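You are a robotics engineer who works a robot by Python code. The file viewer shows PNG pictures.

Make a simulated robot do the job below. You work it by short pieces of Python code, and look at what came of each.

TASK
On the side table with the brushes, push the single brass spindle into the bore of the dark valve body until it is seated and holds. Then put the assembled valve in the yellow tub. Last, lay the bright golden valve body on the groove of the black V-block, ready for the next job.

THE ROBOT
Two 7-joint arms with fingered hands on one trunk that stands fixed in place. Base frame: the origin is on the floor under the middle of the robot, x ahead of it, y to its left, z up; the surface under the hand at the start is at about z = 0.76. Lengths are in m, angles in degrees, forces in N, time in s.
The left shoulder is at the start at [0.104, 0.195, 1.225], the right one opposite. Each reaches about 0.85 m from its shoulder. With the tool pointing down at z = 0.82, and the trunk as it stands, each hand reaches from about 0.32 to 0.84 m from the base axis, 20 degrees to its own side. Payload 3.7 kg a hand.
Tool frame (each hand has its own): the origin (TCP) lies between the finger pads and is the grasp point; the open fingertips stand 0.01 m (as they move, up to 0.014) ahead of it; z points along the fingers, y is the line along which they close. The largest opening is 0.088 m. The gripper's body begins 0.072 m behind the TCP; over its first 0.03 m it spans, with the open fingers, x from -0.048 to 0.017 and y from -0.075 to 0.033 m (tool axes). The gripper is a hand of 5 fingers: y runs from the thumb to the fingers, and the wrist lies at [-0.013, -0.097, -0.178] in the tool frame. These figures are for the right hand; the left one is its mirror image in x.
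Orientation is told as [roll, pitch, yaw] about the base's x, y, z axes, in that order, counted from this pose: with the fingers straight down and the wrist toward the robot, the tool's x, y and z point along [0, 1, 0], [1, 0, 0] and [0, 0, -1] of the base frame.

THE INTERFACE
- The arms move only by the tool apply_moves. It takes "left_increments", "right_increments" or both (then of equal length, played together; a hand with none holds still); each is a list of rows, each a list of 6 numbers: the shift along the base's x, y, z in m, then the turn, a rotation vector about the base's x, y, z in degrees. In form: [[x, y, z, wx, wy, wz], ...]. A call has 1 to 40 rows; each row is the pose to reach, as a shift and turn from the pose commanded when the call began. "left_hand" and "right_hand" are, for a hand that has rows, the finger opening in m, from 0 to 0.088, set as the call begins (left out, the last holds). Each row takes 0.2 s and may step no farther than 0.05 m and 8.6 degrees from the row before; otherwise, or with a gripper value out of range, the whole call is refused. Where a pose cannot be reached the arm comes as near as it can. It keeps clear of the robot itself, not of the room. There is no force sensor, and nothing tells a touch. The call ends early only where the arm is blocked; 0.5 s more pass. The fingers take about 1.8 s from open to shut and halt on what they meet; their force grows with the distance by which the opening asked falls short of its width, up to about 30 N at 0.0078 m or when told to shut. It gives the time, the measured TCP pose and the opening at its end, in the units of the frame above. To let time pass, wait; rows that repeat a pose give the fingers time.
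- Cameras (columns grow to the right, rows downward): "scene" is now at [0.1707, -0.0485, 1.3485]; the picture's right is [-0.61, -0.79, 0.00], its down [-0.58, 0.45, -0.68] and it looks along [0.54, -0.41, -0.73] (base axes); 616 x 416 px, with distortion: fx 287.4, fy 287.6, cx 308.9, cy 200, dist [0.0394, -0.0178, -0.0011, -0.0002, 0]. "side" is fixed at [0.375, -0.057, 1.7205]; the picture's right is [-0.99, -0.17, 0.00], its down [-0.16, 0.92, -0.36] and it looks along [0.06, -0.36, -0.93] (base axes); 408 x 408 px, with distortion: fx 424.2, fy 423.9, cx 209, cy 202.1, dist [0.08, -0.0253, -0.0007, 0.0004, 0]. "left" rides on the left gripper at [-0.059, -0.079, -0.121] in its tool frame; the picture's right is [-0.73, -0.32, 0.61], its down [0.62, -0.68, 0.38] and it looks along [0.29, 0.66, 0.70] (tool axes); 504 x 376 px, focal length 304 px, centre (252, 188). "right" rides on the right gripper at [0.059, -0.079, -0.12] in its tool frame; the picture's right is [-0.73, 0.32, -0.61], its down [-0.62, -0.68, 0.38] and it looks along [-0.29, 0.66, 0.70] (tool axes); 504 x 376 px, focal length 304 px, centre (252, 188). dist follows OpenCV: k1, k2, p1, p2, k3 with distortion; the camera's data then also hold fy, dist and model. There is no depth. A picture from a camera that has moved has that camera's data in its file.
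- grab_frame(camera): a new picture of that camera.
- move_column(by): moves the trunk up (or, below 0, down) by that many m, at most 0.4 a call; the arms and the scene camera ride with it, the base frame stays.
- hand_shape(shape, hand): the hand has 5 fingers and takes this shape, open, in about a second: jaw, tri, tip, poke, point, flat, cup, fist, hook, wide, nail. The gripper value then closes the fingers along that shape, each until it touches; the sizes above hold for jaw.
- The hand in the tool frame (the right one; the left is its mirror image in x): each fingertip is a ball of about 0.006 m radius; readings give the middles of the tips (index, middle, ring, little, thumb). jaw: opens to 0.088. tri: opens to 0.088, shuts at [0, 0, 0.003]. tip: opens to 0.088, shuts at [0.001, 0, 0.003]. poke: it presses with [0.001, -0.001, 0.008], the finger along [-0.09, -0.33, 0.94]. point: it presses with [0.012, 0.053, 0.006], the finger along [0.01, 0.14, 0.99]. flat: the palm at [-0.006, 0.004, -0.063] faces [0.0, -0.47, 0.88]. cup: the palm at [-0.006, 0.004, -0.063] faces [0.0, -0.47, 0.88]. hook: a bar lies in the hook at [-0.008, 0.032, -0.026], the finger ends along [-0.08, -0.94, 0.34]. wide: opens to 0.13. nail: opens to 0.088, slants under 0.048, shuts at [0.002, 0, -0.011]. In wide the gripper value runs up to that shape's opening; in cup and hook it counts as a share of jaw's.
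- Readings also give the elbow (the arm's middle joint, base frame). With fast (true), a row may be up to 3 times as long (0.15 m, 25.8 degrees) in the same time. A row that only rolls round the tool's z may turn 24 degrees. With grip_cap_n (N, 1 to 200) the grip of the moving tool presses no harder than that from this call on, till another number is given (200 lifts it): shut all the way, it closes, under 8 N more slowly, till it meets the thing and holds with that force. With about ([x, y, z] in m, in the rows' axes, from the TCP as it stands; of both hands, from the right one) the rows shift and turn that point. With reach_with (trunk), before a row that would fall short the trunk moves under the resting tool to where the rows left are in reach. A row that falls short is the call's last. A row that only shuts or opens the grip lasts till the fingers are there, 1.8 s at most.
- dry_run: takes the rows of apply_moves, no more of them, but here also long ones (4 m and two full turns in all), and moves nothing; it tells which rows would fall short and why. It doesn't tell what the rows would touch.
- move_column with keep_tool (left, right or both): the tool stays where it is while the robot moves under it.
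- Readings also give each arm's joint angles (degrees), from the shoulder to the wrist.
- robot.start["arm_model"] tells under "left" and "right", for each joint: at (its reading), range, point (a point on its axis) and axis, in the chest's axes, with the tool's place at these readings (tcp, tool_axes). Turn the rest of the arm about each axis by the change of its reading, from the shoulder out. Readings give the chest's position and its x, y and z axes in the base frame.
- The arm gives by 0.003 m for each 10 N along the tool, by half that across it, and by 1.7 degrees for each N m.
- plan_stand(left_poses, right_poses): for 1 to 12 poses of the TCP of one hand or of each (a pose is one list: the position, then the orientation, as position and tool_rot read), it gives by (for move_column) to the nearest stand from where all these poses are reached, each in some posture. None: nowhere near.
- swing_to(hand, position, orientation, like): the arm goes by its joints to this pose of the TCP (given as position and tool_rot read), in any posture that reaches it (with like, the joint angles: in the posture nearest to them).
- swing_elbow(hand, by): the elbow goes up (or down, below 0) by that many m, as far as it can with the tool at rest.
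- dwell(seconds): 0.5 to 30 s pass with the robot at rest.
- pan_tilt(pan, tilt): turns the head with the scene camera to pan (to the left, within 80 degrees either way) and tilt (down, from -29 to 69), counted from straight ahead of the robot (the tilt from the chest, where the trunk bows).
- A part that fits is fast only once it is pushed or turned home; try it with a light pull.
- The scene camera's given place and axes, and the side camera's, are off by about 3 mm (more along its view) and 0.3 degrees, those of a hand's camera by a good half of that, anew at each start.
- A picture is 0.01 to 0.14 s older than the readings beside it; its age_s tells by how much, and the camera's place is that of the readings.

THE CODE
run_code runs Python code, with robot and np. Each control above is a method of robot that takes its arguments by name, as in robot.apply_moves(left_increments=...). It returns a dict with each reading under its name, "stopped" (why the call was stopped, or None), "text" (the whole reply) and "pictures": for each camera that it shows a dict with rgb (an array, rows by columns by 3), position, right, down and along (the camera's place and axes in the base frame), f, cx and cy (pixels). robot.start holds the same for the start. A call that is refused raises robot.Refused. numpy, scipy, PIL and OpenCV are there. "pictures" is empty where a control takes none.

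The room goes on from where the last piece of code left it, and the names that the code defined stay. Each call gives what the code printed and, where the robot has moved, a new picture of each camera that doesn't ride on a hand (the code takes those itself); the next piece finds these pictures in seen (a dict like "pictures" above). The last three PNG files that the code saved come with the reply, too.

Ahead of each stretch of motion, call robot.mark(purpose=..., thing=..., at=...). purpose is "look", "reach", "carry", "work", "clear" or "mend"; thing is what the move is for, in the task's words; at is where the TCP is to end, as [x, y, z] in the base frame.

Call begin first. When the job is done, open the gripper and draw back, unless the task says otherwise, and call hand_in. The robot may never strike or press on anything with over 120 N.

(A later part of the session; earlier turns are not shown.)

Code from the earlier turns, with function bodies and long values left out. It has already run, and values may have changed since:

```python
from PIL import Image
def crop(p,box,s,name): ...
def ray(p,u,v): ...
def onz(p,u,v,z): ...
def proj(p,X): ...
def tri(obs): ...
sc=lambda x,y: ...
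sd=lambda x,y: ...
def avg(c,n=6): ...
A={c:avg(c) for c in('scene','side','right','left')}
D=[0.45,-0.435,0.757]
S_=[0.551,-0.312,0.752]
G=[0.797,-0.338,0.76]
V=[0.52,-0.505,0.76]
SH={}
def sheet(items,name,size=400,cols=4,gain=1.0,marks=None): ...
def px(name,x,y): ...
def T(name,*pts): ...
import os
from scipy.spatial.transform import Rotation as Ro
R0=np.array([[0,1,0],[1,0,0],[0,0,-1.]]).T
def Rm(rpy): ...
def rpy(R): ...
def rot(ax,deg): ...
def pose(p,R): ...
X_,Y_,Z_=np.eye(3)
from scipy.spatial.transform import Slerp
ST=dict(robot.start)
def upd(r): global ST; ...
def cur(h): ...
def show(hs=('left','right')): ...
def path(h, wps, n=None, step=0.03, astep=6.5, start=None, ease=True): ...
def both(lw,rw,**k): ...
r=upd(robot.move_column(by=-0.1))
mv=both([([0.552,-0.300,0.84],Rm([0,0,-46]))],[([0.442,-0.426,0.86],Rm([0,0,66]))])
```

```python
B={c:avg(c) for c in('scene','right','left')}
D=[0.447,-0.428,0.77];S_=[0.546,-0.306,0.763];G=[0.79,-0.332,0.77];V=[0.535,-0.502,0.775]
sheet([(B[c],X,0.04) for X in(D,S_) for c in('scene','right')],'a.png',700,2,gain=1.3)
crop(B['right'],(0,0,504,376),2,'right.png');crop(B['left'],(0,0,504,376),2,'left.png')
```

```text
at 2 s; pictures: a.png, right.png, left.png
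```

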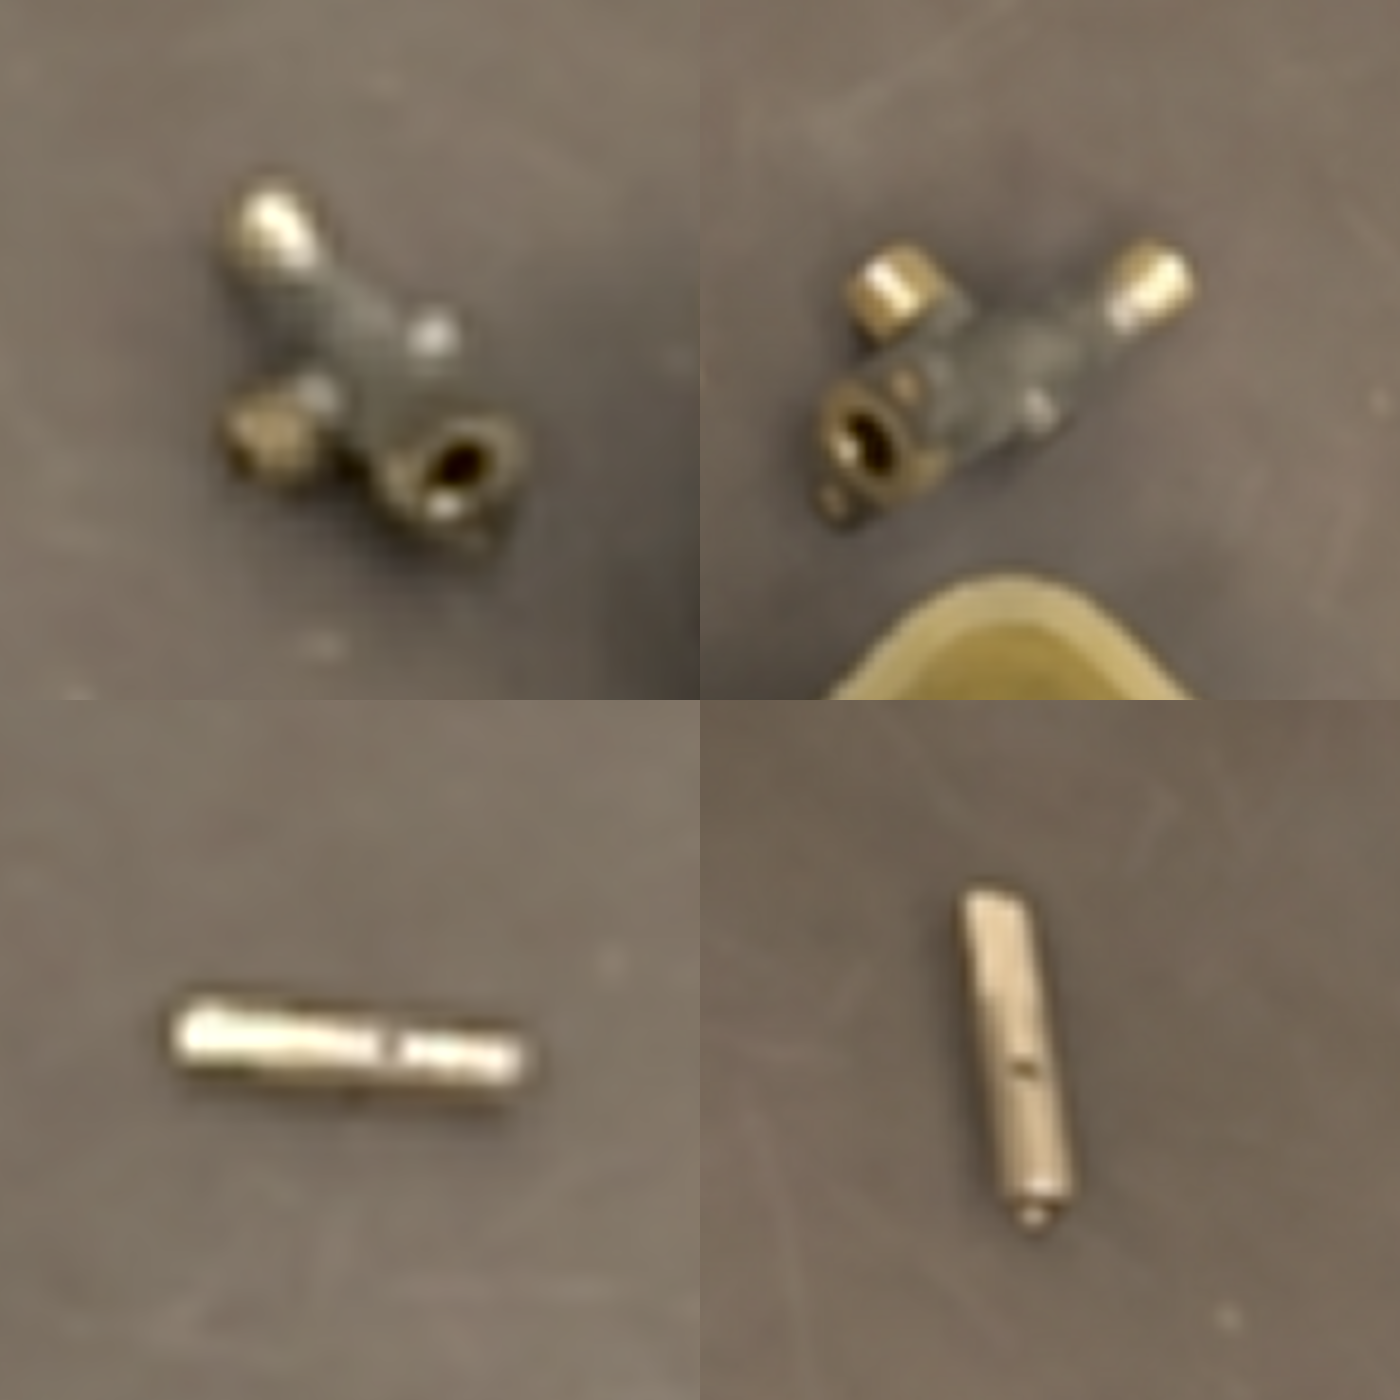

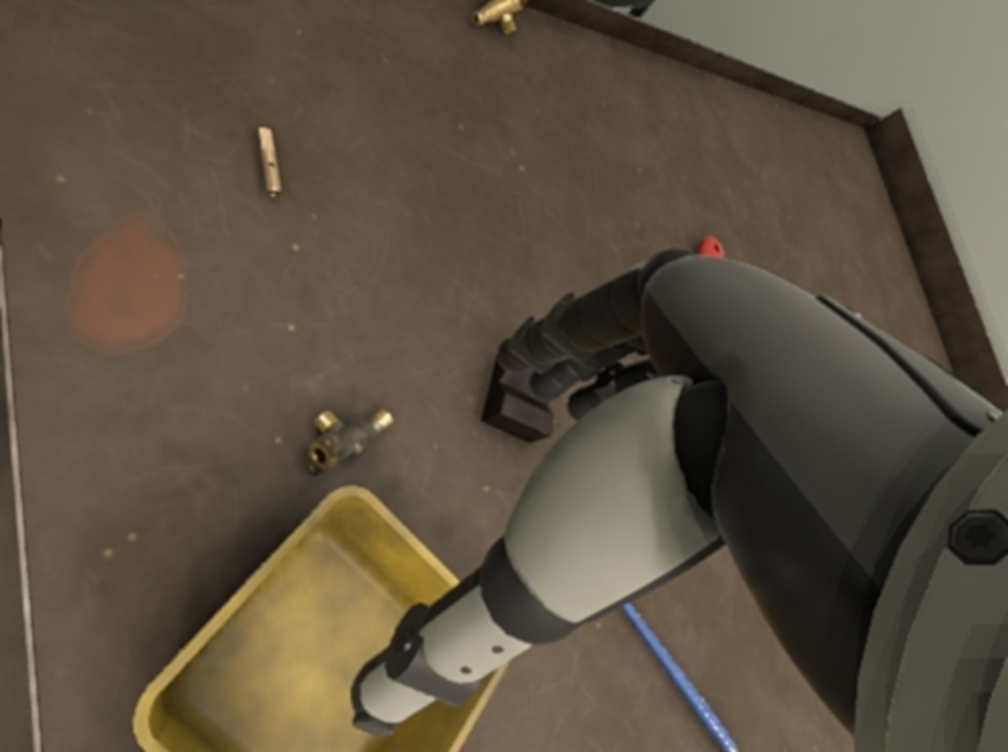

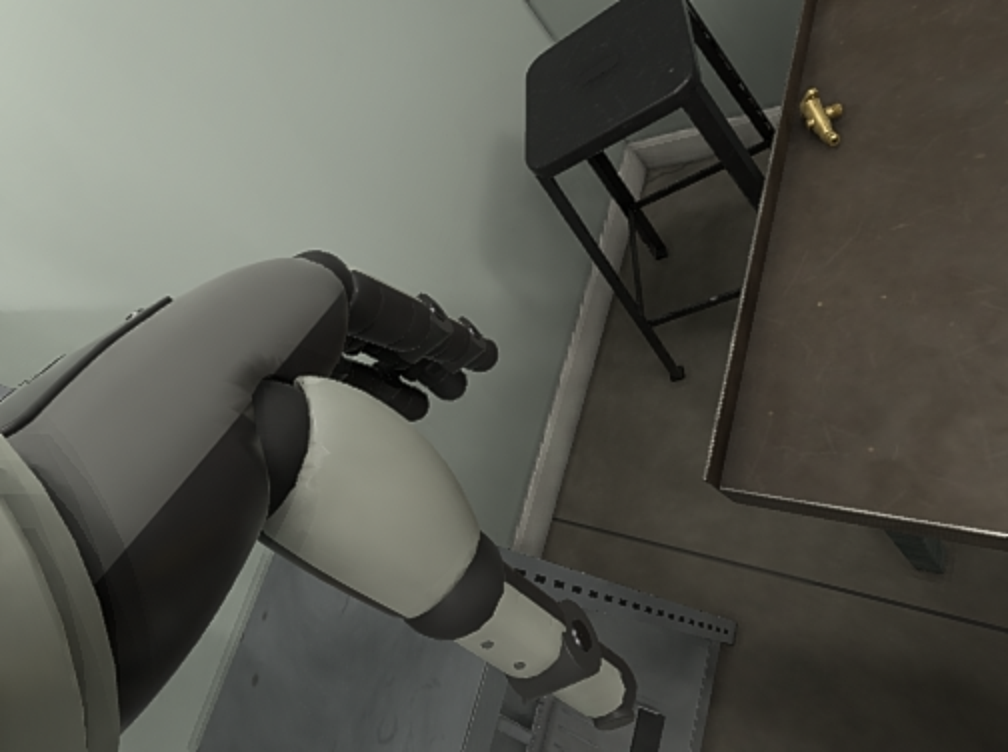

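```python
robot.mark(purpose='reach',thing='brass spindle and dark valve body',at=[0.442,-0.426,0.85])
r=upd(robot.hand_shape(shape='nail',hand='left')); print(ST['left_fingertips'])
r=upd(robot.hand_shape(shape='tri',hand='right')); print(ST['right_fingertips'])
mv=both([([0.552,-0.300,0.825],Rm([0,0,-46]))],[([0.442,-0.426,0.85],Rm([0,0,66]))])
print(robot.dry_run(**mv)['text'])
r=upd(robot.apply_moves(**mv,left_hand=0.02,right_hand=0.045)); print(r['text'])
C={c:avg(c) for c in('scene','right','left')}
sheet([(C['right'],D,0.04),(C['left'],D,0.04),(C['right'],S_,0.04),(C['left'],S_,0.04)],'a.png',700,2,gain=1.3)
crop(C['right'],(0,0,504,376),2,'right.png');crop(C['left'],(0,0,504,376),2,'left.png')
```

```text
[[0.0002, 0.0487, 0.0021], [0.0084, -0.0037, -0.036], [0.0209, -0.0059, -0.0416], [0.0314, -0.0072, -0.046], [-0.0002, -0.0504, 0.0011]]
[[0.0069, 0.0491, 0.0013], [-0.0075, 0.0493, 0.0026], [-0.0214, -0.0063, -0.0427], [-0.0315, -0.0068, -0.0462], [0.0003, -0.0498, 0.0015]]
every row is in reach
left fingertips at the last pose, as now bent (base frame): [[0.587, -0.335, 0.823], [0.557, -0.292, 0.864], [0.564, -0.281, 0.871], [0.57, -0.273, 0.876], [0.518, -0.264, 0.824]]
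right fingertips at the last pose, as now bent (base frame): [[0.455, -0.378, 0.848], [0.468, -0.383, 0.847], [0.459, -0.44, 0.893], [0.467, -0.445, 0.896], [0.421, -0.471, 0.849]]
time_s: 6.9
left_position: [0.5527, -0.2998, 0.8242]
left_tool_rot: [0.2, 0.0, -46.0]
left_grip_width: 0.0212
left_shape: nail
left_fingertips: [[-0.0021, 0.0162, -0.0106], [0.0081, -0.0033, -0.0394], [0.021, -0.0063, -0.0461], [0.0308, -0.0076, -0.0524], [-0.0026, -0.0161, -0.0121]]
left_joint angles: [100.2, -13.9, -93.3, 79.5, 43.1, -64.8, 55.4]
left_elbow: [0.4879, 0.0873, 1.0202]
right_position: [0.4413, -0.4257, 0.8503]
right_tool_rot: [0.3, 0.4, 66.0]
right_grip_width: 0.0439
right_shape: tri
right_fingertips: [[0.0072, 0.0272, 0.0042], [-0.0068, 0.0281, 0.003], [-0.0207, -0.0058, -0.0464], [-0.0311, -0.007, -0.0516], [-0.0005, -0.0287, 0.0031]]
right_joint angles: [18.6, 122.8, -42.7, 112.5, -0.1, 37.8, 57.6]
right_elbow: [0.2348, -0.4884, 1.2732]
left joints allow a turn about the tool's z of: [80.0, -30.0]
right joints allow a turn about the tool's z of: [190.0, -360.0]
trunk travel left (down, up): [-0.144, 0.272]
chest position: [0.1694, -0.0007, 1.1294]
chest axes: [[0.8842, -0.0001, -0.4671], [0.0, 1.0, -0.0001], [0.4671, 0.0001, 0.8842]]
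head pan, tilt: [-37.5, 47.1]
at 7 s; pictures: scene, side, a.png, right.png, left.png
```

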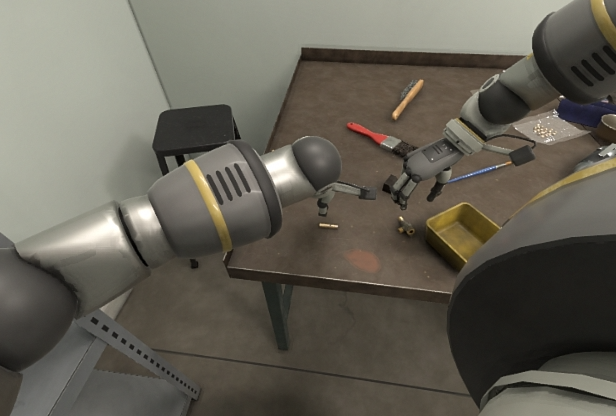

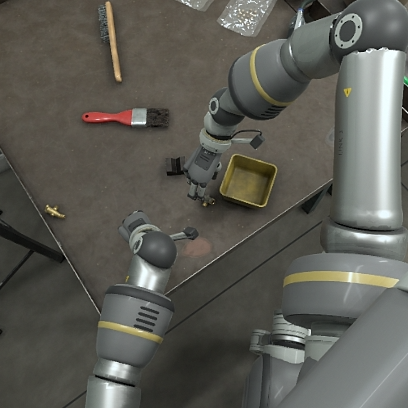

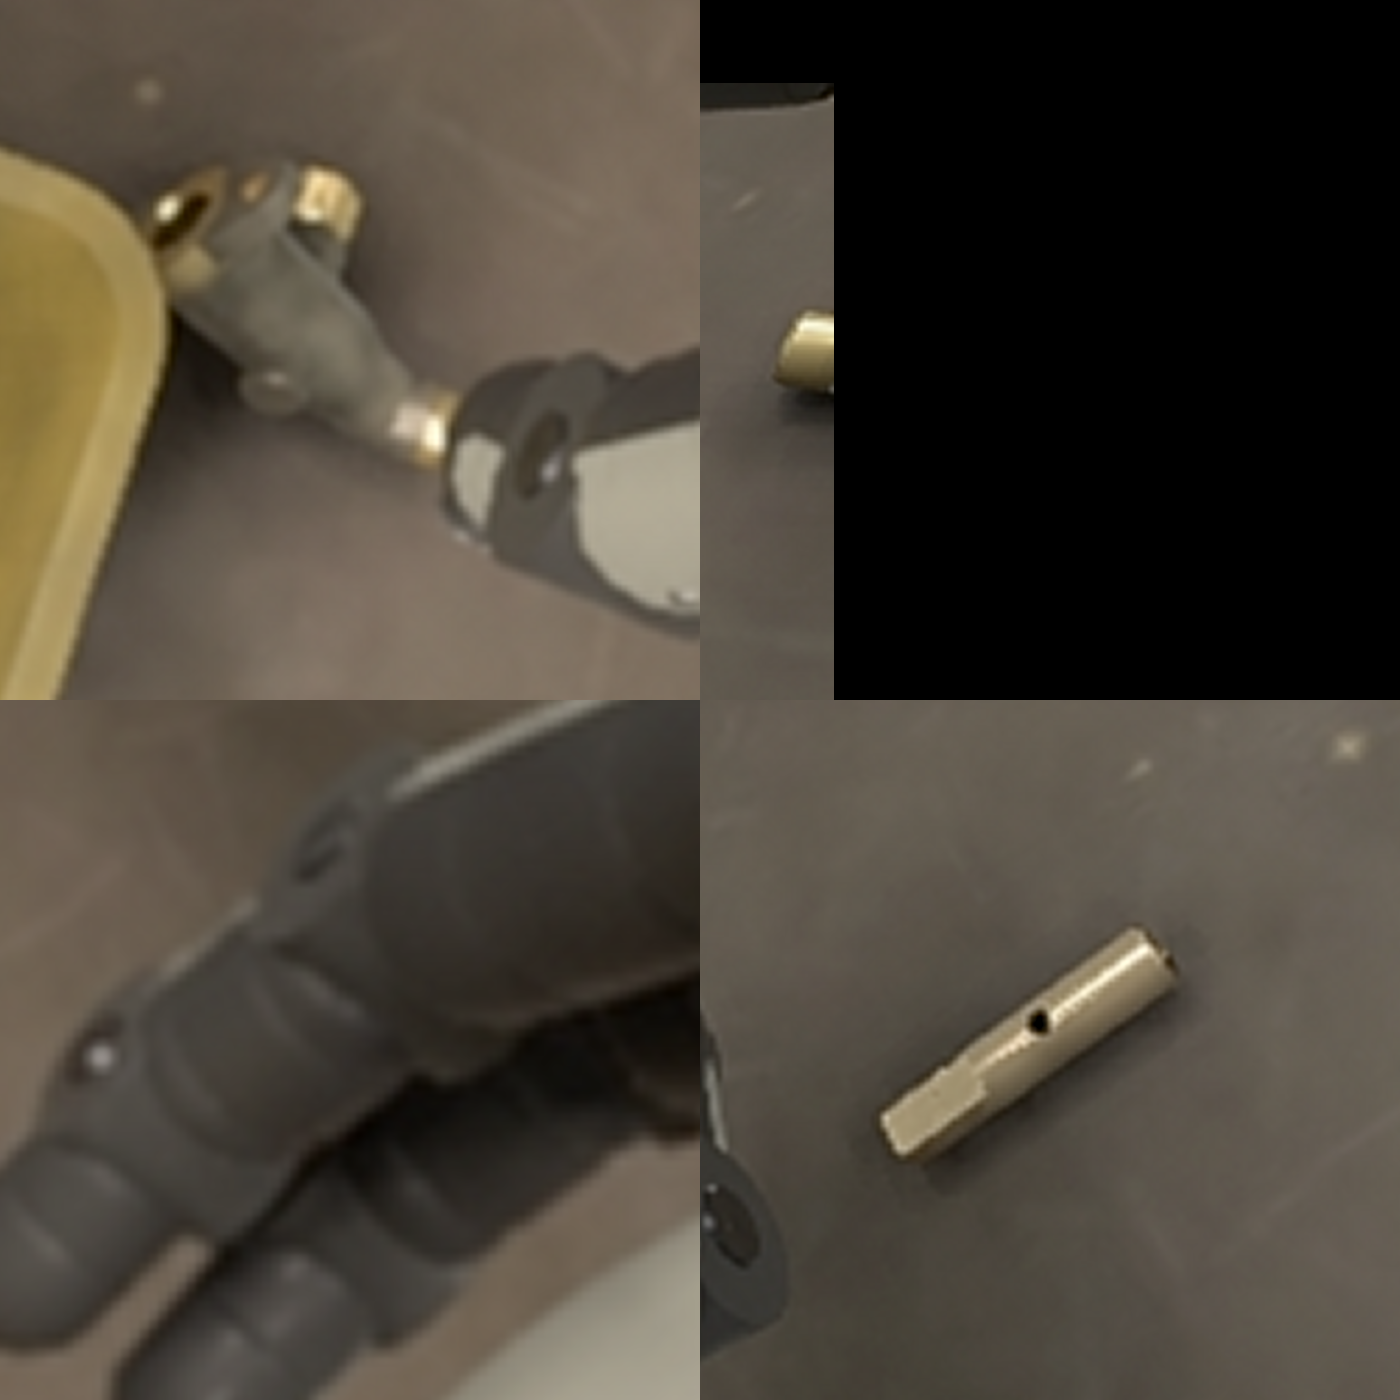

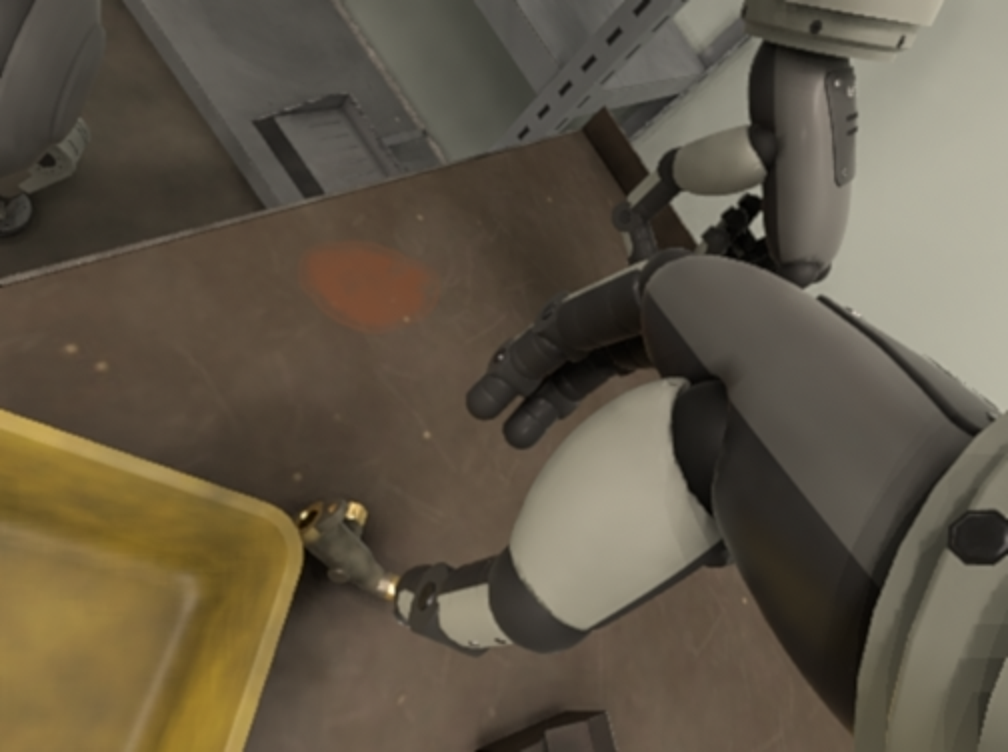

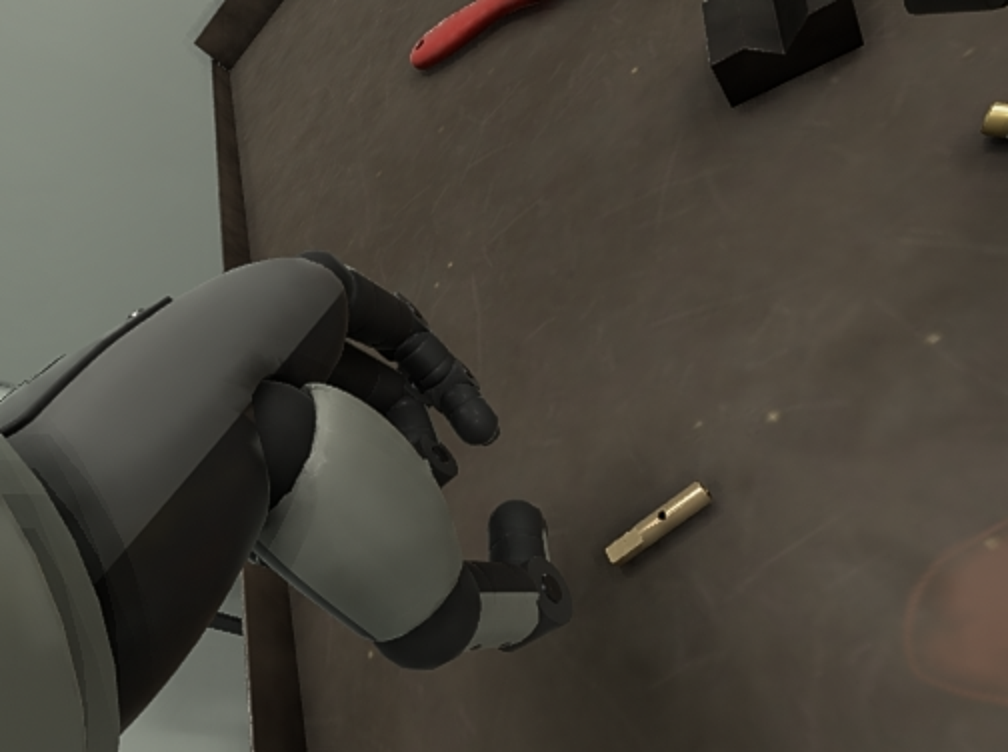

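```python
from scipy.optimize import least_squares
from scipy import ndimage as ndi
def blob(p,u,v,rad=4):
    g=p['rgb'].astype(float).mean(2); d=ndi.gaussian_filter(g,0.8)-ndi.gaussian_filter(g,3)
    iu,iv=int(round(u)),int(round(v)); H,W=g.shape
    if not(rad+3<iu<W-rad-3 and rad+3<iv<H-rad-3): return None
    w=d[iv-rad:iv+rad+1,iu-rad:iu+rad+1]; j,i=np.unravel_index(w.argmax(),w.shape); iu+=i-rad; iv+=j-rad
    if np.ptp(ndi.median_filter(g[iv-6:iv+7,iu-6:iu+7],5))>14 if g[iv-6:iv+7,iu-6:iu+7].size else True: return None
    w=d[iv-2:iv+3,iu-2:iu+3]; pk=d[iv,iu]; w=np.clip(w-0.3*pk,0,None)
    yy,xx=np.mgrid[-2:3,-2:3]
    return iu+(w*xx).sum()/w.sum(),iv+(w*yy).sum()/w.sum(),pk
seeds=[(277,440),(291,328),(295,247),(181,276),(108,552),(133,537),(60,178),(486,489),(521,168),(315,216),(298,32),(598,626),(218,388)]
SP=[]
for x,y in seeds:
    b=blob(B['right'],x/2-.25,y/2-.25,2)
    if b: SP.append(onz(B['right'],b[0],b[1],0.758))
views=[(c,F[c],nm) for nm,F in(('A',A),('B',B),('C',C)) for c in('right','left','scene')]
OBS=[]
for k,X in enumerate(SP):
    s=''
    for c,p,nm in views:
        if (X-p['position'])@p['along']<0.05: continue
        u,v=proj(p,X)[0]; b=blob(p,u,v,5 if nm=='C' and c!='scene' else 3)
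        if b and b[2]>3: OBS.append((k,c,p,b[0],b[1])); s+=f' {nm}{c[0]}({b[0]-u:.1f},{b[1]-v:.1f}|{b[2]:.0f})'
    print(k,X,s)
```

```text
0 [ 0.4241 -0.3986  0.758 ]  Ar(0.2,-0.5|14) Br(-0.0,-0.0|17) Cr(-1.5,0.2|15)
1 [ 0.5145 -0.3433  0.758 ]  Ar(0.2,-0.8|22) As(0.2,-1.1|6) Br(-0.0,0.0|24) Bs(0.1,-1.5|9) Cs(0.3,-1.5|9)
2 [ 0.4609 -0.3153  0.758 ]  Ar(-0.1,-0.9|9) As(-0.5,-0.2|4) Br(-0.0,0.0|12) Bs(0.2,-1.3|6) Cr(-0.7,-0.7|13) Cs(0.2,-1.1|5)
3 [ 0.4631 -0.2521  0.758 ]  Ar(-0.6,-1.0|15) As(0.2,-0.7|5) Br(-0.0,0.0|17) Bs(0.4,-1.5|9) Cr(-0.7,-1.2|13) Cs(0.5,-1.3|7)
4 [ 0.4711 -0.509   0.758 ]  Ar(0.7,-0.6|12) As(0.7,-1.8|5) Br(0.0,0.0|16) Bs(0.4,-2.3|5) Cs(0.8,-2.4|5)
5 [ 0.6892 -0.4168  0.758 ]  Ar(0.7,-1.2|7) Br(-0.0,0.0|12) Bs(-0.4,-1.6|3) Cl(-6.1,-3.0|7)
6 [ 0.5374 -0.3391  0.758 ]  Ar(-0.0,-1.0|7) Br(-0.0,0.0|9)
7 [ 0.6321 -0.26    0.758 ]  Ar(-0.3,-1.6|5) As(-0.6,-1.0|3) Br(-0.0,0.0|10) Bs(-0.4,-1.0|3)
8 [ 0.4287 -0.3625  0.758 ]  As(0.5,-1.4|4) Bs(1.0,-1.9|4)
at 7 s; pictures: none, as the robot has not moved
```

```python
def blob(p,u,v,rad=4):
    g=p['rgb'].astype(float).mean(2); d=ndi.gaussian_filter(g,0.8)-ndi.gaussian_filter(g,3)
    iu,iv=int(round(u)),int(round(v)); H,W=g.shape
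    if not(rad+2<iu<W-rad-3 and rad+2<iv<H-rad-3): return None
    w=d[iv-rad:iv+rad+1,iu-rad:iu+rad+1]; j,i=np.unravel_index(w.argmax(),w.shape); iu+=i-rad; iv+=j-rad
    w=d[iv-2:iv+3,iu-2:iu+3]; pk=d[iv,iu]; w=np.clip(w-0.3*pk,0,None)
    yy,xx=np.mgrid[-2:3,-2:3]
    return iu+(w*xx).sum()/w.sum(),iv+(w*yy).sum()/w.sum(),pk
man={ # 2x picture coordinates
 's1':{'Br':(277,440),'Ar':(190,525),'Cr':(297,477)},
 's2':{'Br':(291,328),'Ar':(202,437),'Cr':(427,435),'Cl':(934,339)},
 's3':{'Br':(295,247),'Ar':(206,375),'Cl':(772,416)},
 's4':{'Br':(181,276),'Cr':(406,319),'Cl':(991,544)},
 's5':{'Br':(108,552),'Ar':(53,620),'Cr':(70,349)},
 's6':{'Br':(133,537),'Ar':(72,607),'Cr':(101,366)},
 's7':{'Br':(60,178),'Ar':(22,338),'Cr':(420,217)},
 's8':{'Br':(486,489),'Ar':(334,554),'Cr':(402,700)},
 's9':{'Br':(521,168),'Cl':(450,264)},
 's10':{'Br':(315,216),'Cl':(699,424)},
}
FR={'A':A,'B':B,'C':C}; CN={'r':'right','l':'left','s':'scene'}
OBS=[];SP=[]
for k,(n,o) in enumerate(man.items()):
    x,y=o['Br']; X=onz(B['right'],x/2-.25,y/2-.25,0.758); SP.append(X); s=''
    for key,(x,y) in o.items():
        p=FR[key[0]][CN[key[1]]]; b=blob(p,x/2-.25,y/2-.25,2); u,v=proj(p,X)[0]
        s+=f' {key}({b[0]-u:.1f},{b[1]-v:.1f}|{b[2]:.0f})'
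        if abs(b[0]-u)<12 and abs(b[1]-v)<12: OBS.append((k,CN[key[1]],p,b[0],b[1]))
    if n in('s1','s2','s3','s4','s7','s8'):
      for f in 'ABC':
        p=FR[f]['scene']; u,v=proj(p,X)[0]; b=blob(p,u,v-1,2)
        if b[2]>4 and abs(b[0]-u)<1.5 and abs(b[1]-v+1.3)<1.5: OBS.append((k,'scene',p,b[0],b[1])); s+=f' {f}s({b[0]-u:.1f},{b[1]-v:.1f}|{b[2]:.0f})'
    print(n,X,s)
def tips(h,st=None):
    st=st or ST; return np.array(st[h+'_position'])+np.array(st[h+'_fingertips'])@Rm(st[h+'_tool_rot']).T
def circ(p,X,r,n=25):
    d=X-p['position']; d/=np.linalg.norm(d); a=np.cross(d,p['down']); a/=np.linalg.norm(a); b=np.cross(d,a)
    t=np.linspace(0,2*np.pi,n); return X+r*(np.outer(np.cos(t),a)+np.outer(np.sin(t),b))
STC=dict(ST)
for h in('left','right'):
    p=C[h]; tp=tips(h); sheet([(p,tp[[0,4]].mean(0),0.04)],h+'.png',1000,1,gain=1.8,marks=[(circ(p,t,0.006),'red') for t in tp[[0,1,4]]])
```

```text
s1 [ 0.4237 -0.3984  0.758 ]  Br(0.3,-0.2|17) Ar(0.5,-0.6|14) Cr(-1.1,0.5|15) As(0.1,-0.9|7) Bs(0.4,-1.8|9) Cs(0.8,-1.8|8)
s2 [ 0.4752 -0.3691  0.758 ]  Br(-0.0,-0.4|23) Ar(0.2,-1.1|20) Cr(-0.2,-0.4|24) Cl(-11.5,-5.2|21) As(0.0,-0.9|7) Bs(-0.0,-1.6|9) Cs(0.1,-1.6|7)
s3 [ 0.5143 -0.3432  0.758 ]  Br(0.2,-0.1|24) Ar(0.4,-0.9|22) Cl(-9.7,-5.4|28) As(0.1,-1.2|6) Bs(0.0,-1.6|9) Cs(0.2,-1.6|9)
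s4 [ 0.4611 -0.3156  0.758 ]  Br(-0.5,-0.1|12) Cr(-0.9,-1.1|13) Cl(-12.3,-6.2|11) Bs(0.1,-1.1|6) Cs(0.2,-0.9|5)
s5 [ 0.347  -0.3729  0.758 ]  Br(-0.2,0.2|23) Ar(-0.1,0.1|21) Cr(-3.2,-0.7|25)
s6 [ 0.3562 -0.3765  0.758 ]  Br(-0.6,-0.2|20) Ar(-0.4,-0.2|20) Cr(-2.8,-1.2|21)
s7 [ 0.4633 -0.252   0.758 ]  Br(-0.0,0.2|17) Ar(-0.6,-0.9|15) Cr(-0.8,-1.2|13) As(0.3,-0.7|5) Bs(0.5,-1.4|9) Cs(0.6,-1.3|7)
s8 [ 0.471  -0.5093  0.758 ]  Br(-0.2,-0.3|16) Ar(-13.3,-3.3|1) Cr(7.0,-69.9|10) As(0.6,-1.8|5) Bs(0.3,-2.2|5) Cs(0.7,-2.4|5)
s9 [ 0.6889 -0.4164  0.758 ]  Br(0.3,0.1|12) Cl(-6.3,-3.2|19)
s10 [ 0.5381 -0.3395  0.758 ]  Br(-0.7,0.2|9) Cl(-7.7,-4.2|14)
at 7 s; pictures: left.png, right.png
```

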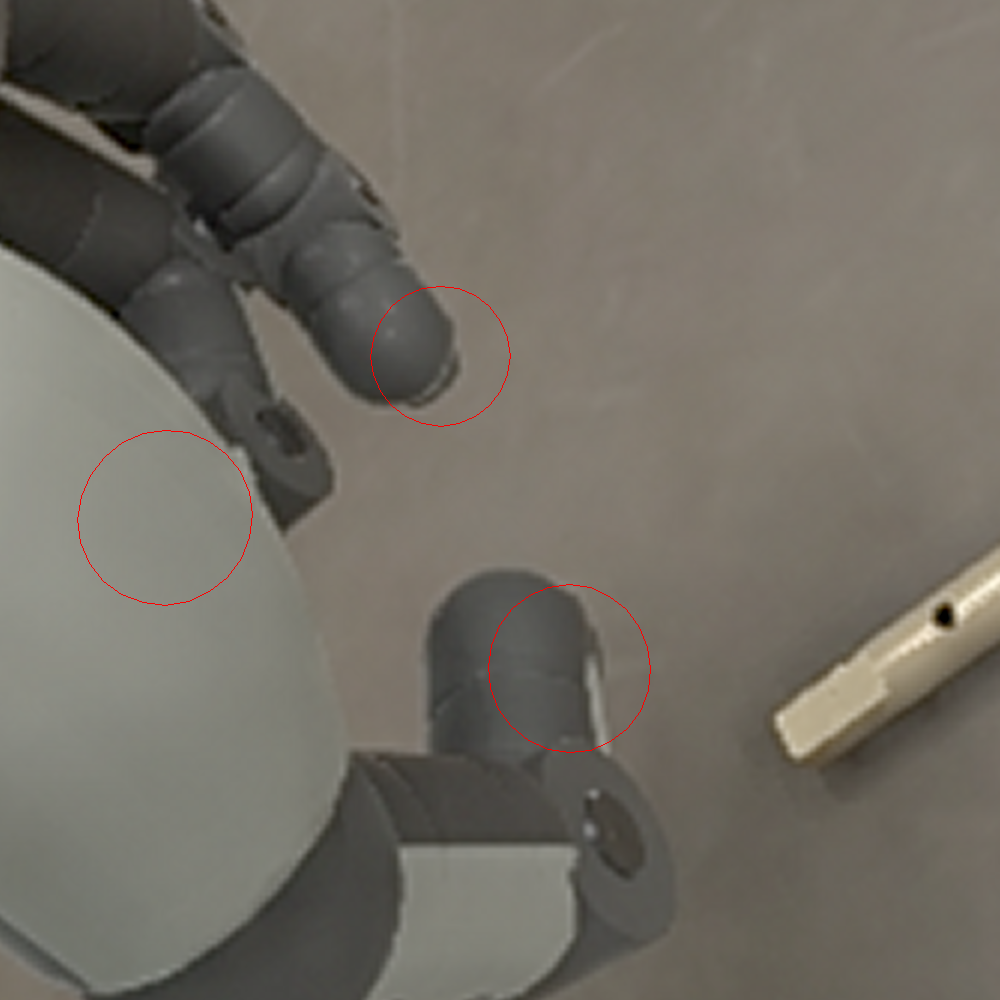

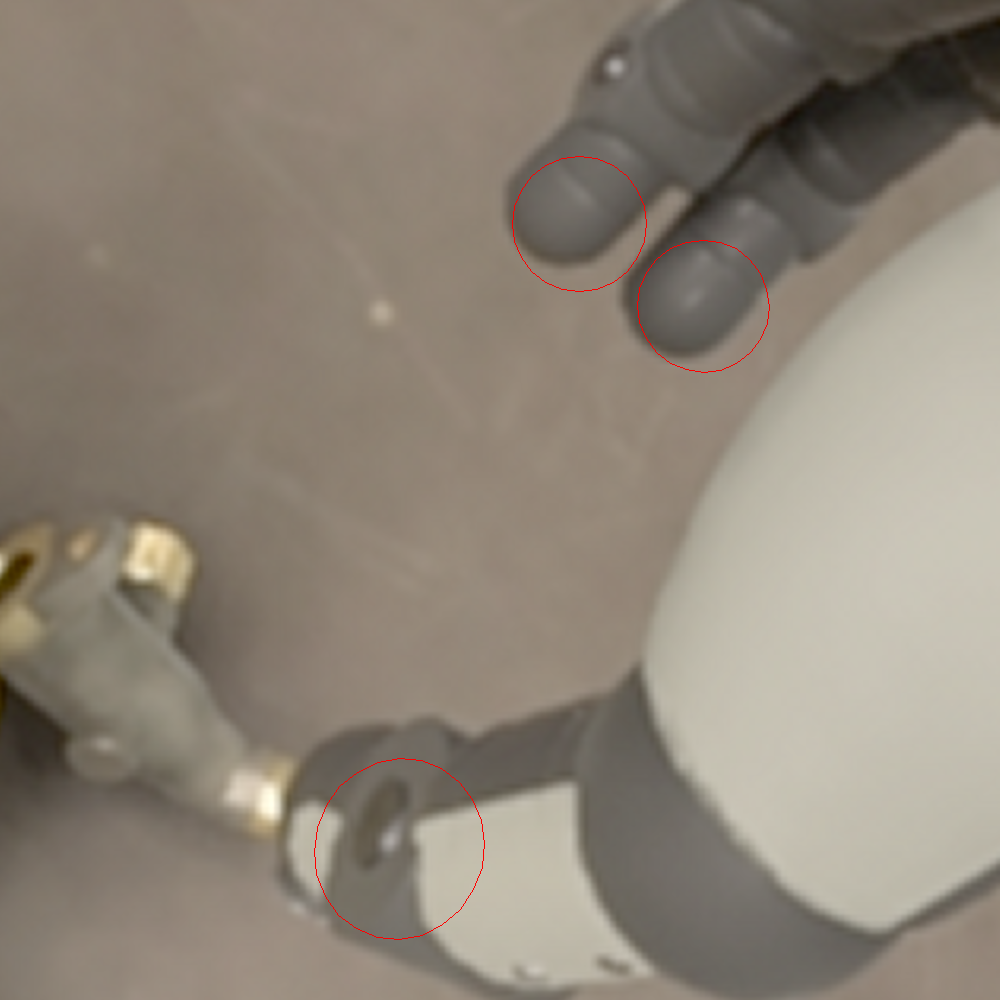

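```python
FIX=[]
tl=tips('left',STC); tr=tips('right',STC)
for nm,c,X,q in[('left.png','left',tl[0],(392,342)),('left.png','left',tl[4],(507,648)),('right.png','right',tr[0],(566,203)),('right.png','right',tr[1],(685,297))]:
    p,u,v=px(nm,*q); FIX.append((c,p,X,u,v))
b=blob(C['left'],991/2,544/2,2); OBS.append((3,'left',C['left'],b[0],b[1]))
CAL={c:np.zeros(6) for c in('left','right','scene','side')}
def fix(p,c,cal=None):
    x=(cal or CAL)[c]; M=np.array([p['right'],p['down'],p['along']]).T
    U,_,Vt=np.linalg.svd(M); M=U@Vt
    q=dict(p); q['position']=p['position']+M@x[:3]; M2=M@Ro.from_rotvec(x[3:]).as_matrix()
    q['right'],q['down'],q['along']=M2.T; q['raw']=p; return q
def BA():
    global CAL,ZT,SPX
    n=len(SP)
    def unpack(x): return {'left':x[:6],'right':x[6:12],'scene':x[12:18],'side':np.zeros(6)},x[18],x[19:].reshape(n,2)
    def res(x):
        cal,z,XY=unpack(x); r=[]
        for k,c,p,u,v in OBS: r+=list((proj(fix(p,c,cal),np.r_[XY[k],z])[0]-[u,v])/0.35)
        for c,p,X,u,v in FIX: r+=list((proj(fix(p,c,cal),X)[0]-[u,v])/0.9)
        for c,s,a in(('left',.002,.2),('right',.002,.2),('scene',.0035,.3)): r+=list(cal[c][:3]/s)+list(cal[c][3:]/np.radians(a))
        return np.array(r)
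    x0=np.r_[np.zeros(18),0.758,np.array(SP)[:,:2].ravel()]
    s=least_squares(res,x0,loss='soft_l1',f_scale=2,x_scale=0.001); CAL,ZT,SPX=unpack(s.x)
    cov=np.linalg.inv(s.jac.T@s.jac); sd_=np.sqrt(np.diag(cov))
    for i,c in enumerate(('left','right','scene')): print(c,CAL[c][:3]*1000,np.degrees(CAL[c][3:]),'sd',sd_[6*i:6*i+3]*1000)
    print('table',ZT,sd_[18],'res',np.round(res(s.x),1))
BA()
```

```text
left [ 3.8372  1.0682 -1.4247] [-0.0485  0.2824  0.0854] sd [0.6146 0.5432 0.5615]
right [ 1.2671  0.405  -1.9049] [-0.0665  0.1085 -0.0195] sd [0.4091 0.457  0.6908]
scene [1.4999 0.9878 1.5616] [-0.013  -0.0153  0.3485] sd [1.7537 1.7145 1.7104]
table 0.7596542022961493 0.0006584571709154134 res [ 0.6 -0.1 -0.2  0.3 -0.1 -0.9  0.8 -1.3  0.6 -0.3 -0.5 -0.2  0.4 -0.7
 -0.3  0.7 -1.4 -0.4 -0.5 -0.1  0.  -0.8  0.4  0.  -0.  -0.1  0.4 -0.6
 -0.4  1.  -0.2 -0.  -0.2  0.2  0.4  0.2 -0.1  0.3  0.4 -1.3 -0.5  0.6
  0.3 -0.4  0.2 -1.1 -0.   0.8 -0.2 -0.3  0.3  0.   0.1  0.7 -0.3 -0.1
  0.4 -0.1 -0.5 -1.2  0.9  1.  -1.   1.5 -0.1 -0.3 -0.3  0.9 -0.6  0.4
  1.1  0.1 -0.8  0.6  0.5  0.7 -0.7  1.1  0.3 -0.7  0.5 -0.1  0.3 -0.7
  0.4 -0.   0.3  0.3 -0.7 -0.1  0.3 -0.2 -0.6  2.3  0.   0.1  1.9  0.5
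 -0.7 -0.2  1.4  0.4  0.6  0.2 -1.  -0.3  0.5 -0.1  0.4  0.3  0.4 -0.
 -0.1  1.2]
at 7 s; pictures: none, as the robot has not moved
```

```python
def FX(F): return {c:fix(p.get('raw',p),c) for c,p in F.items()}
A,B,C=FX(A),FX(B),FX(C)
D=[0.447,-0.426,0.772]
sheet([(B['right'],D,0.033),(C['right'],D,0.033),(B['scene'],D,0.033),(A['right'],D,0.033)],'a.png',700,2,gain=1.3)
S_=[0.545,-0.305,0.764]
sheet([(B['right'],S_,0.028),(C['left'],S_,0.028)],'b.png',700,2,gain=1.3)
```

```text
at 7 s; pictures: a.png, b.png
```

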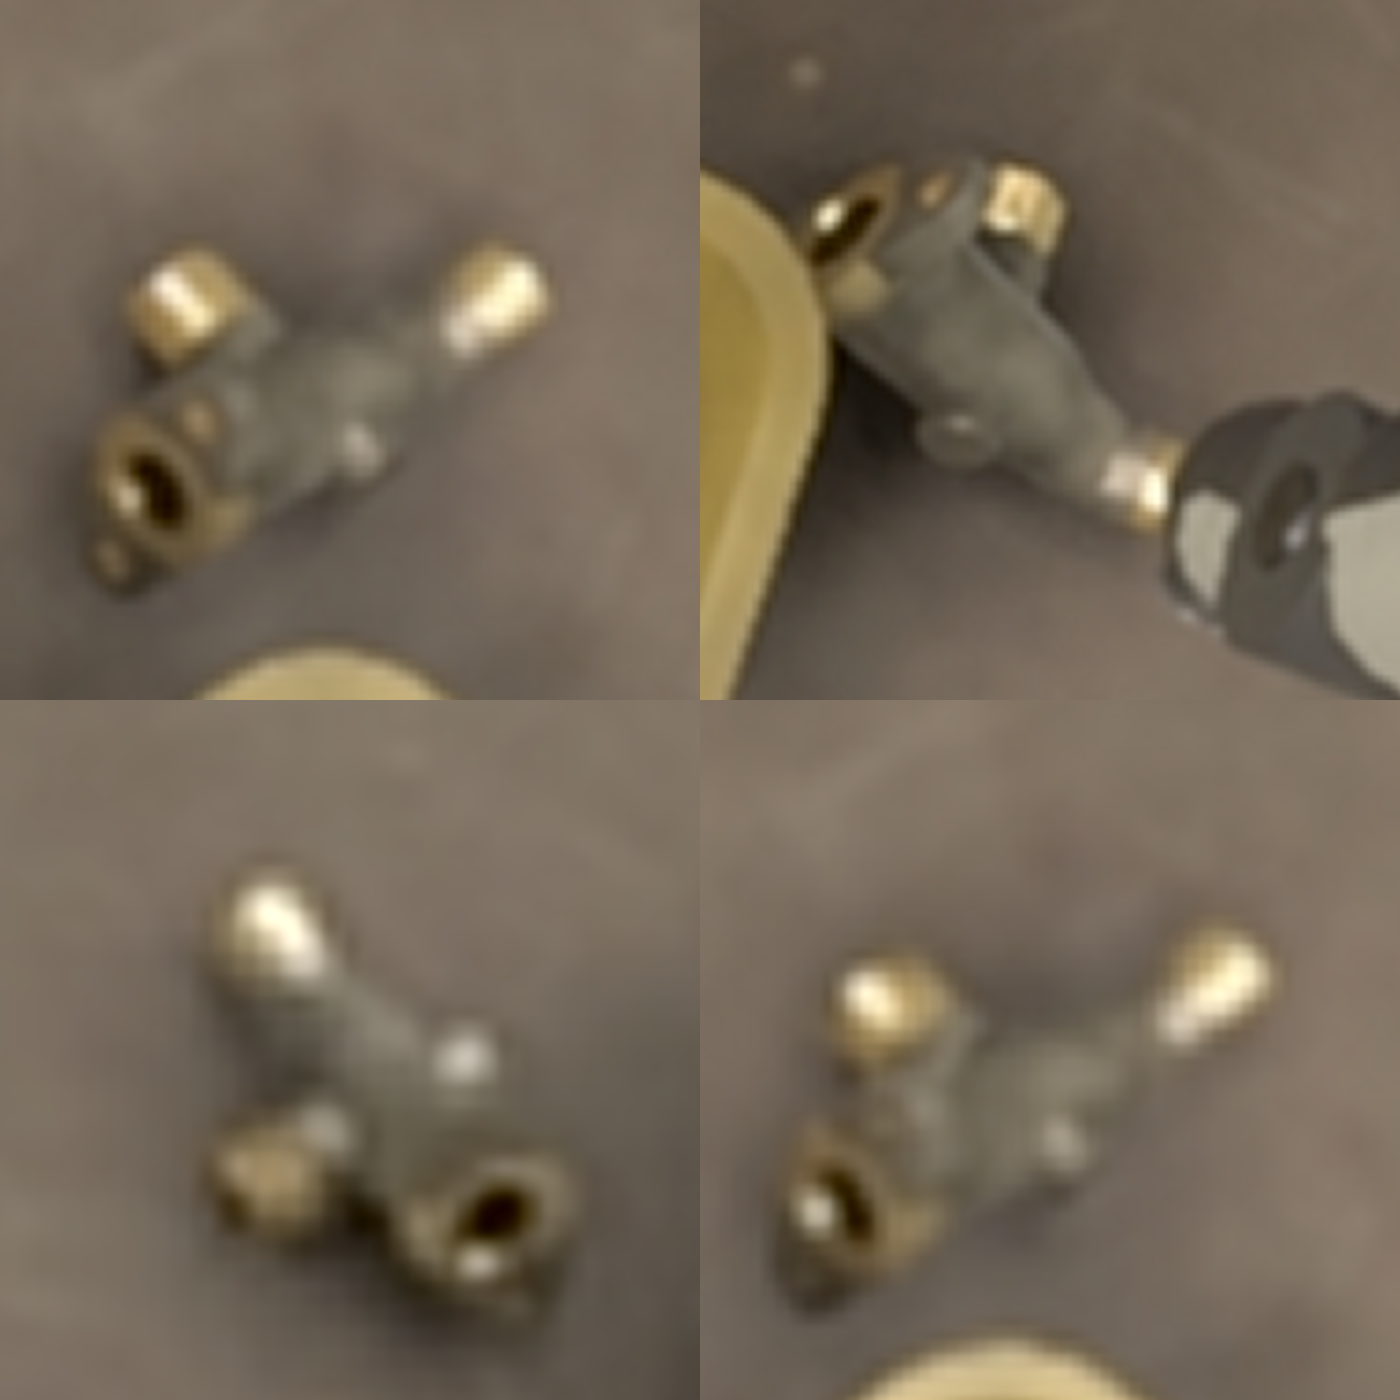

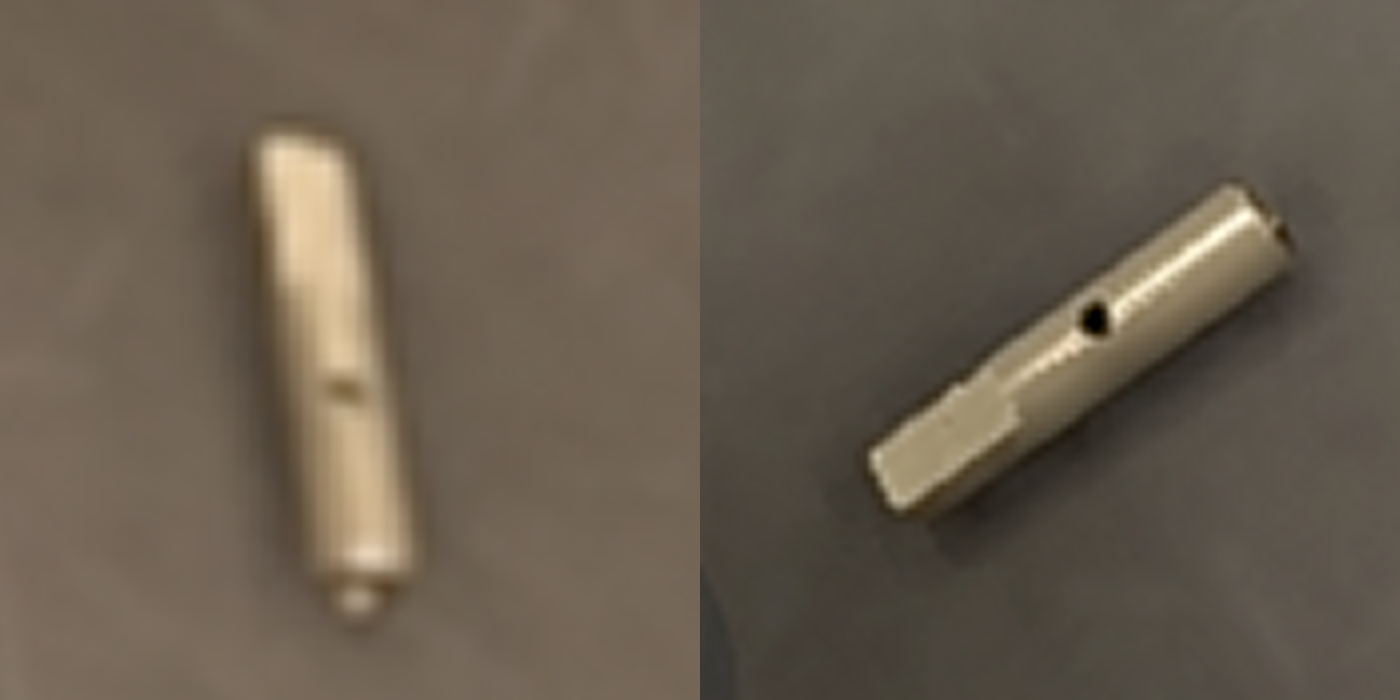

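```python
f={}
for n,q in dict(bore=[(150,490),(848,218),(492,1220),(835,1205)],earT=[(200,420),(935,188)],earB=[(112,556),(515,1303),(808,1285)],
   nozB=[(497,298),(1160,482),(270,925),(1222,978)],port=[(188,303),(1025,208),(272,1175),(890,1008)],boss=[(362,452),(955,443),(468,1058),(1065,1148)]).items():
    f[n]=T('a.png',*q); print(n,f[n])
print('hole',T('b.png',(343,390),(1095,318)))
print('flat corners',T('b.png',(258,138),(900,508)),T('b.png',(340,143),(870,458)))
for q in[(1268,226),(900,485),(1230,183),(1298,266),(985,365),(1050,440),(357,603),(362,568),(303,150)]:
    print(q,onz(*px('b.png',*q),ZT+0.004))
# tub rim
for q in[(345,492),(140,718)]: pass
print('tub corner',tri([(B['right'],345/2,492/2),(C['right'],293/2,535/2),(A['right'],243/2,562/2)]))
```

```text
bore (array([ 0.4245, -0.418 ,  0.7752]), [0.0004, 0.0003, 0.0005, 0.0004])
earT (array([ 0.4289, -0.4165,  0.7842]), [0.0001, 0.0001])
earB (array([ 0.4209, -0.4211,  0.7637]), [0.0007, 0.0005, 0.0007])
nozB (array([ 0.463 , -0.4359,  0.767 ]), [0.0005, 0.0008, 0.0006, 0.0007])
port (array([ 0.4435, -0.412 ,  0.768 ]), [0.0008, 0.0009, 0.0002, 0.0002])
boss (array([ 0.4401, -0.4337,  0.7707]), [0.001, 0.0015, 0.001, 0.0013])
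hole (array([ 0.54  , -0.3076,  0.7668]), [0.0004, 0.0004])
flat corners (array([ 0.553 , -0.2899,  0.7669]), [0.0004, 0.0004]) (array([ 0.5579, -0.2935,  0.7661]), [0.0003, 0.0003])
(1268, 226) [ 0.5294 -0.3176  0.7637]
(900, 485) [ 0.5558 -0.292   0.7637]
(1230, 183) [ 0.533  -0.3205  0.7637]
(1298, 266) [ 0.5265 -0.3149  0.7637]
(985, 365) [ 0.5505 -0.3028  0.7637]
(1050, 440) [ 0.5436 -0.2981  0.7637]
(357, 603) [ 0.5273 -0.3189  0.7637]
(362, 568) [ 0.5301 -0.3173  0.7637]
(303, 150) [ 0.5571 -0.2916  0.7637]
tub corner (array([ 0.409 , -0.4332,  0.8067]), [0.0018, 0.0017, 0.0014])
at 7 s; pictures: none, as the robot has not moved
```

```python
def unit(v): v=np.array(v,float); return v/np.linalg.norm(v)
def ring(c,ax,r,n=25):
    ax=unit(ax); a=unit(np.cross(ax,[0.1,0.2,1])); b=np.cross(ax,a); t=np.linspace(0,2*np.pi,n)
    return np.array(c)+r*(np.outer(np.cos(t),a)+np.outer(np.sin(t),b))
def frame(ax,up):
    ax=unit(ax); up=unit(up-ax*(up@ax)); return np.array([ax,np.cross(up,ax),up]).T  # x to nozzle, y to port, z ear
def valve_marks(o,F,k=1.0):
    M=[]; ax,py,up=F.T
    for a,r,col in[(0,.0042,'red'),(0,.0078,'red'),(.008,.0075,'cyan'),(.02,.0075,'cyan'),(.03,.007,'cyan'),(.039,.005,'lime'),(.047,.005,'lime')]: M.append((ring(o+k*a*ax,ax,k*r),col))
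    for d,r in[(.011,.005),(.018,.005),(-.0105,.003)]: M.append((ring(o+k*(.021*ax+d*py),py,k*r),'yellow'))
    for s in(1,-1): M.append((ring(o+k*(.0015*ax+s*.011*up),ax,k*.0035),'magenta'))
    return M
oD=f['bore'][0]; FD=frame(np.array([0.463,-0.4359,0.766])-oD,f['earT'][0]-f['earB'][0]); print(FD)
for n in f: print(n,(f[n][0]-oD)@FD*1000)
sheet([(B['right'],D,0.033),(C['right'],D,0.033),(B['scene'],D,0.033),(A['right'],D,0.033)],'a.png',700,2,gain=1.3,marks=valve_marks(oD,FD))
sA=np.array([0.5565,-0.2912,ZT+.004]); sB=np.array([0.5298,-0.3176,ZT+.004]); sax=unit(sB-sA)
sheet([(B['right'],S_,0.028),(C['left'],S_,0.028)],'b.png',700,2,gain=1.3,marks=[(ring(sA+t*(sB-sA),sax,.004),'red') for t in(0,.35,.7,1)]+[(ring(sB+.003*sax,sax,.002),'red')])
```

```text
[[ 0.8863  0.3328  0.3221]
 [-0.4117  0.8846  0.2188]
 [-0.2121 -0.3265  0.9211]]
bore [0. 0. 0.]
earT [ 1.3812 -0.1562 10.0087]
earB [  0.5373  -0.1562 -12.4661]
nozB [43.2798 -0.2942  0.8911]
port [15.9239 13.9862  0.7905]
boss [21.2722 -7.2193 -2.592 ]
at 7 s; pictures: a.png, b.png
```

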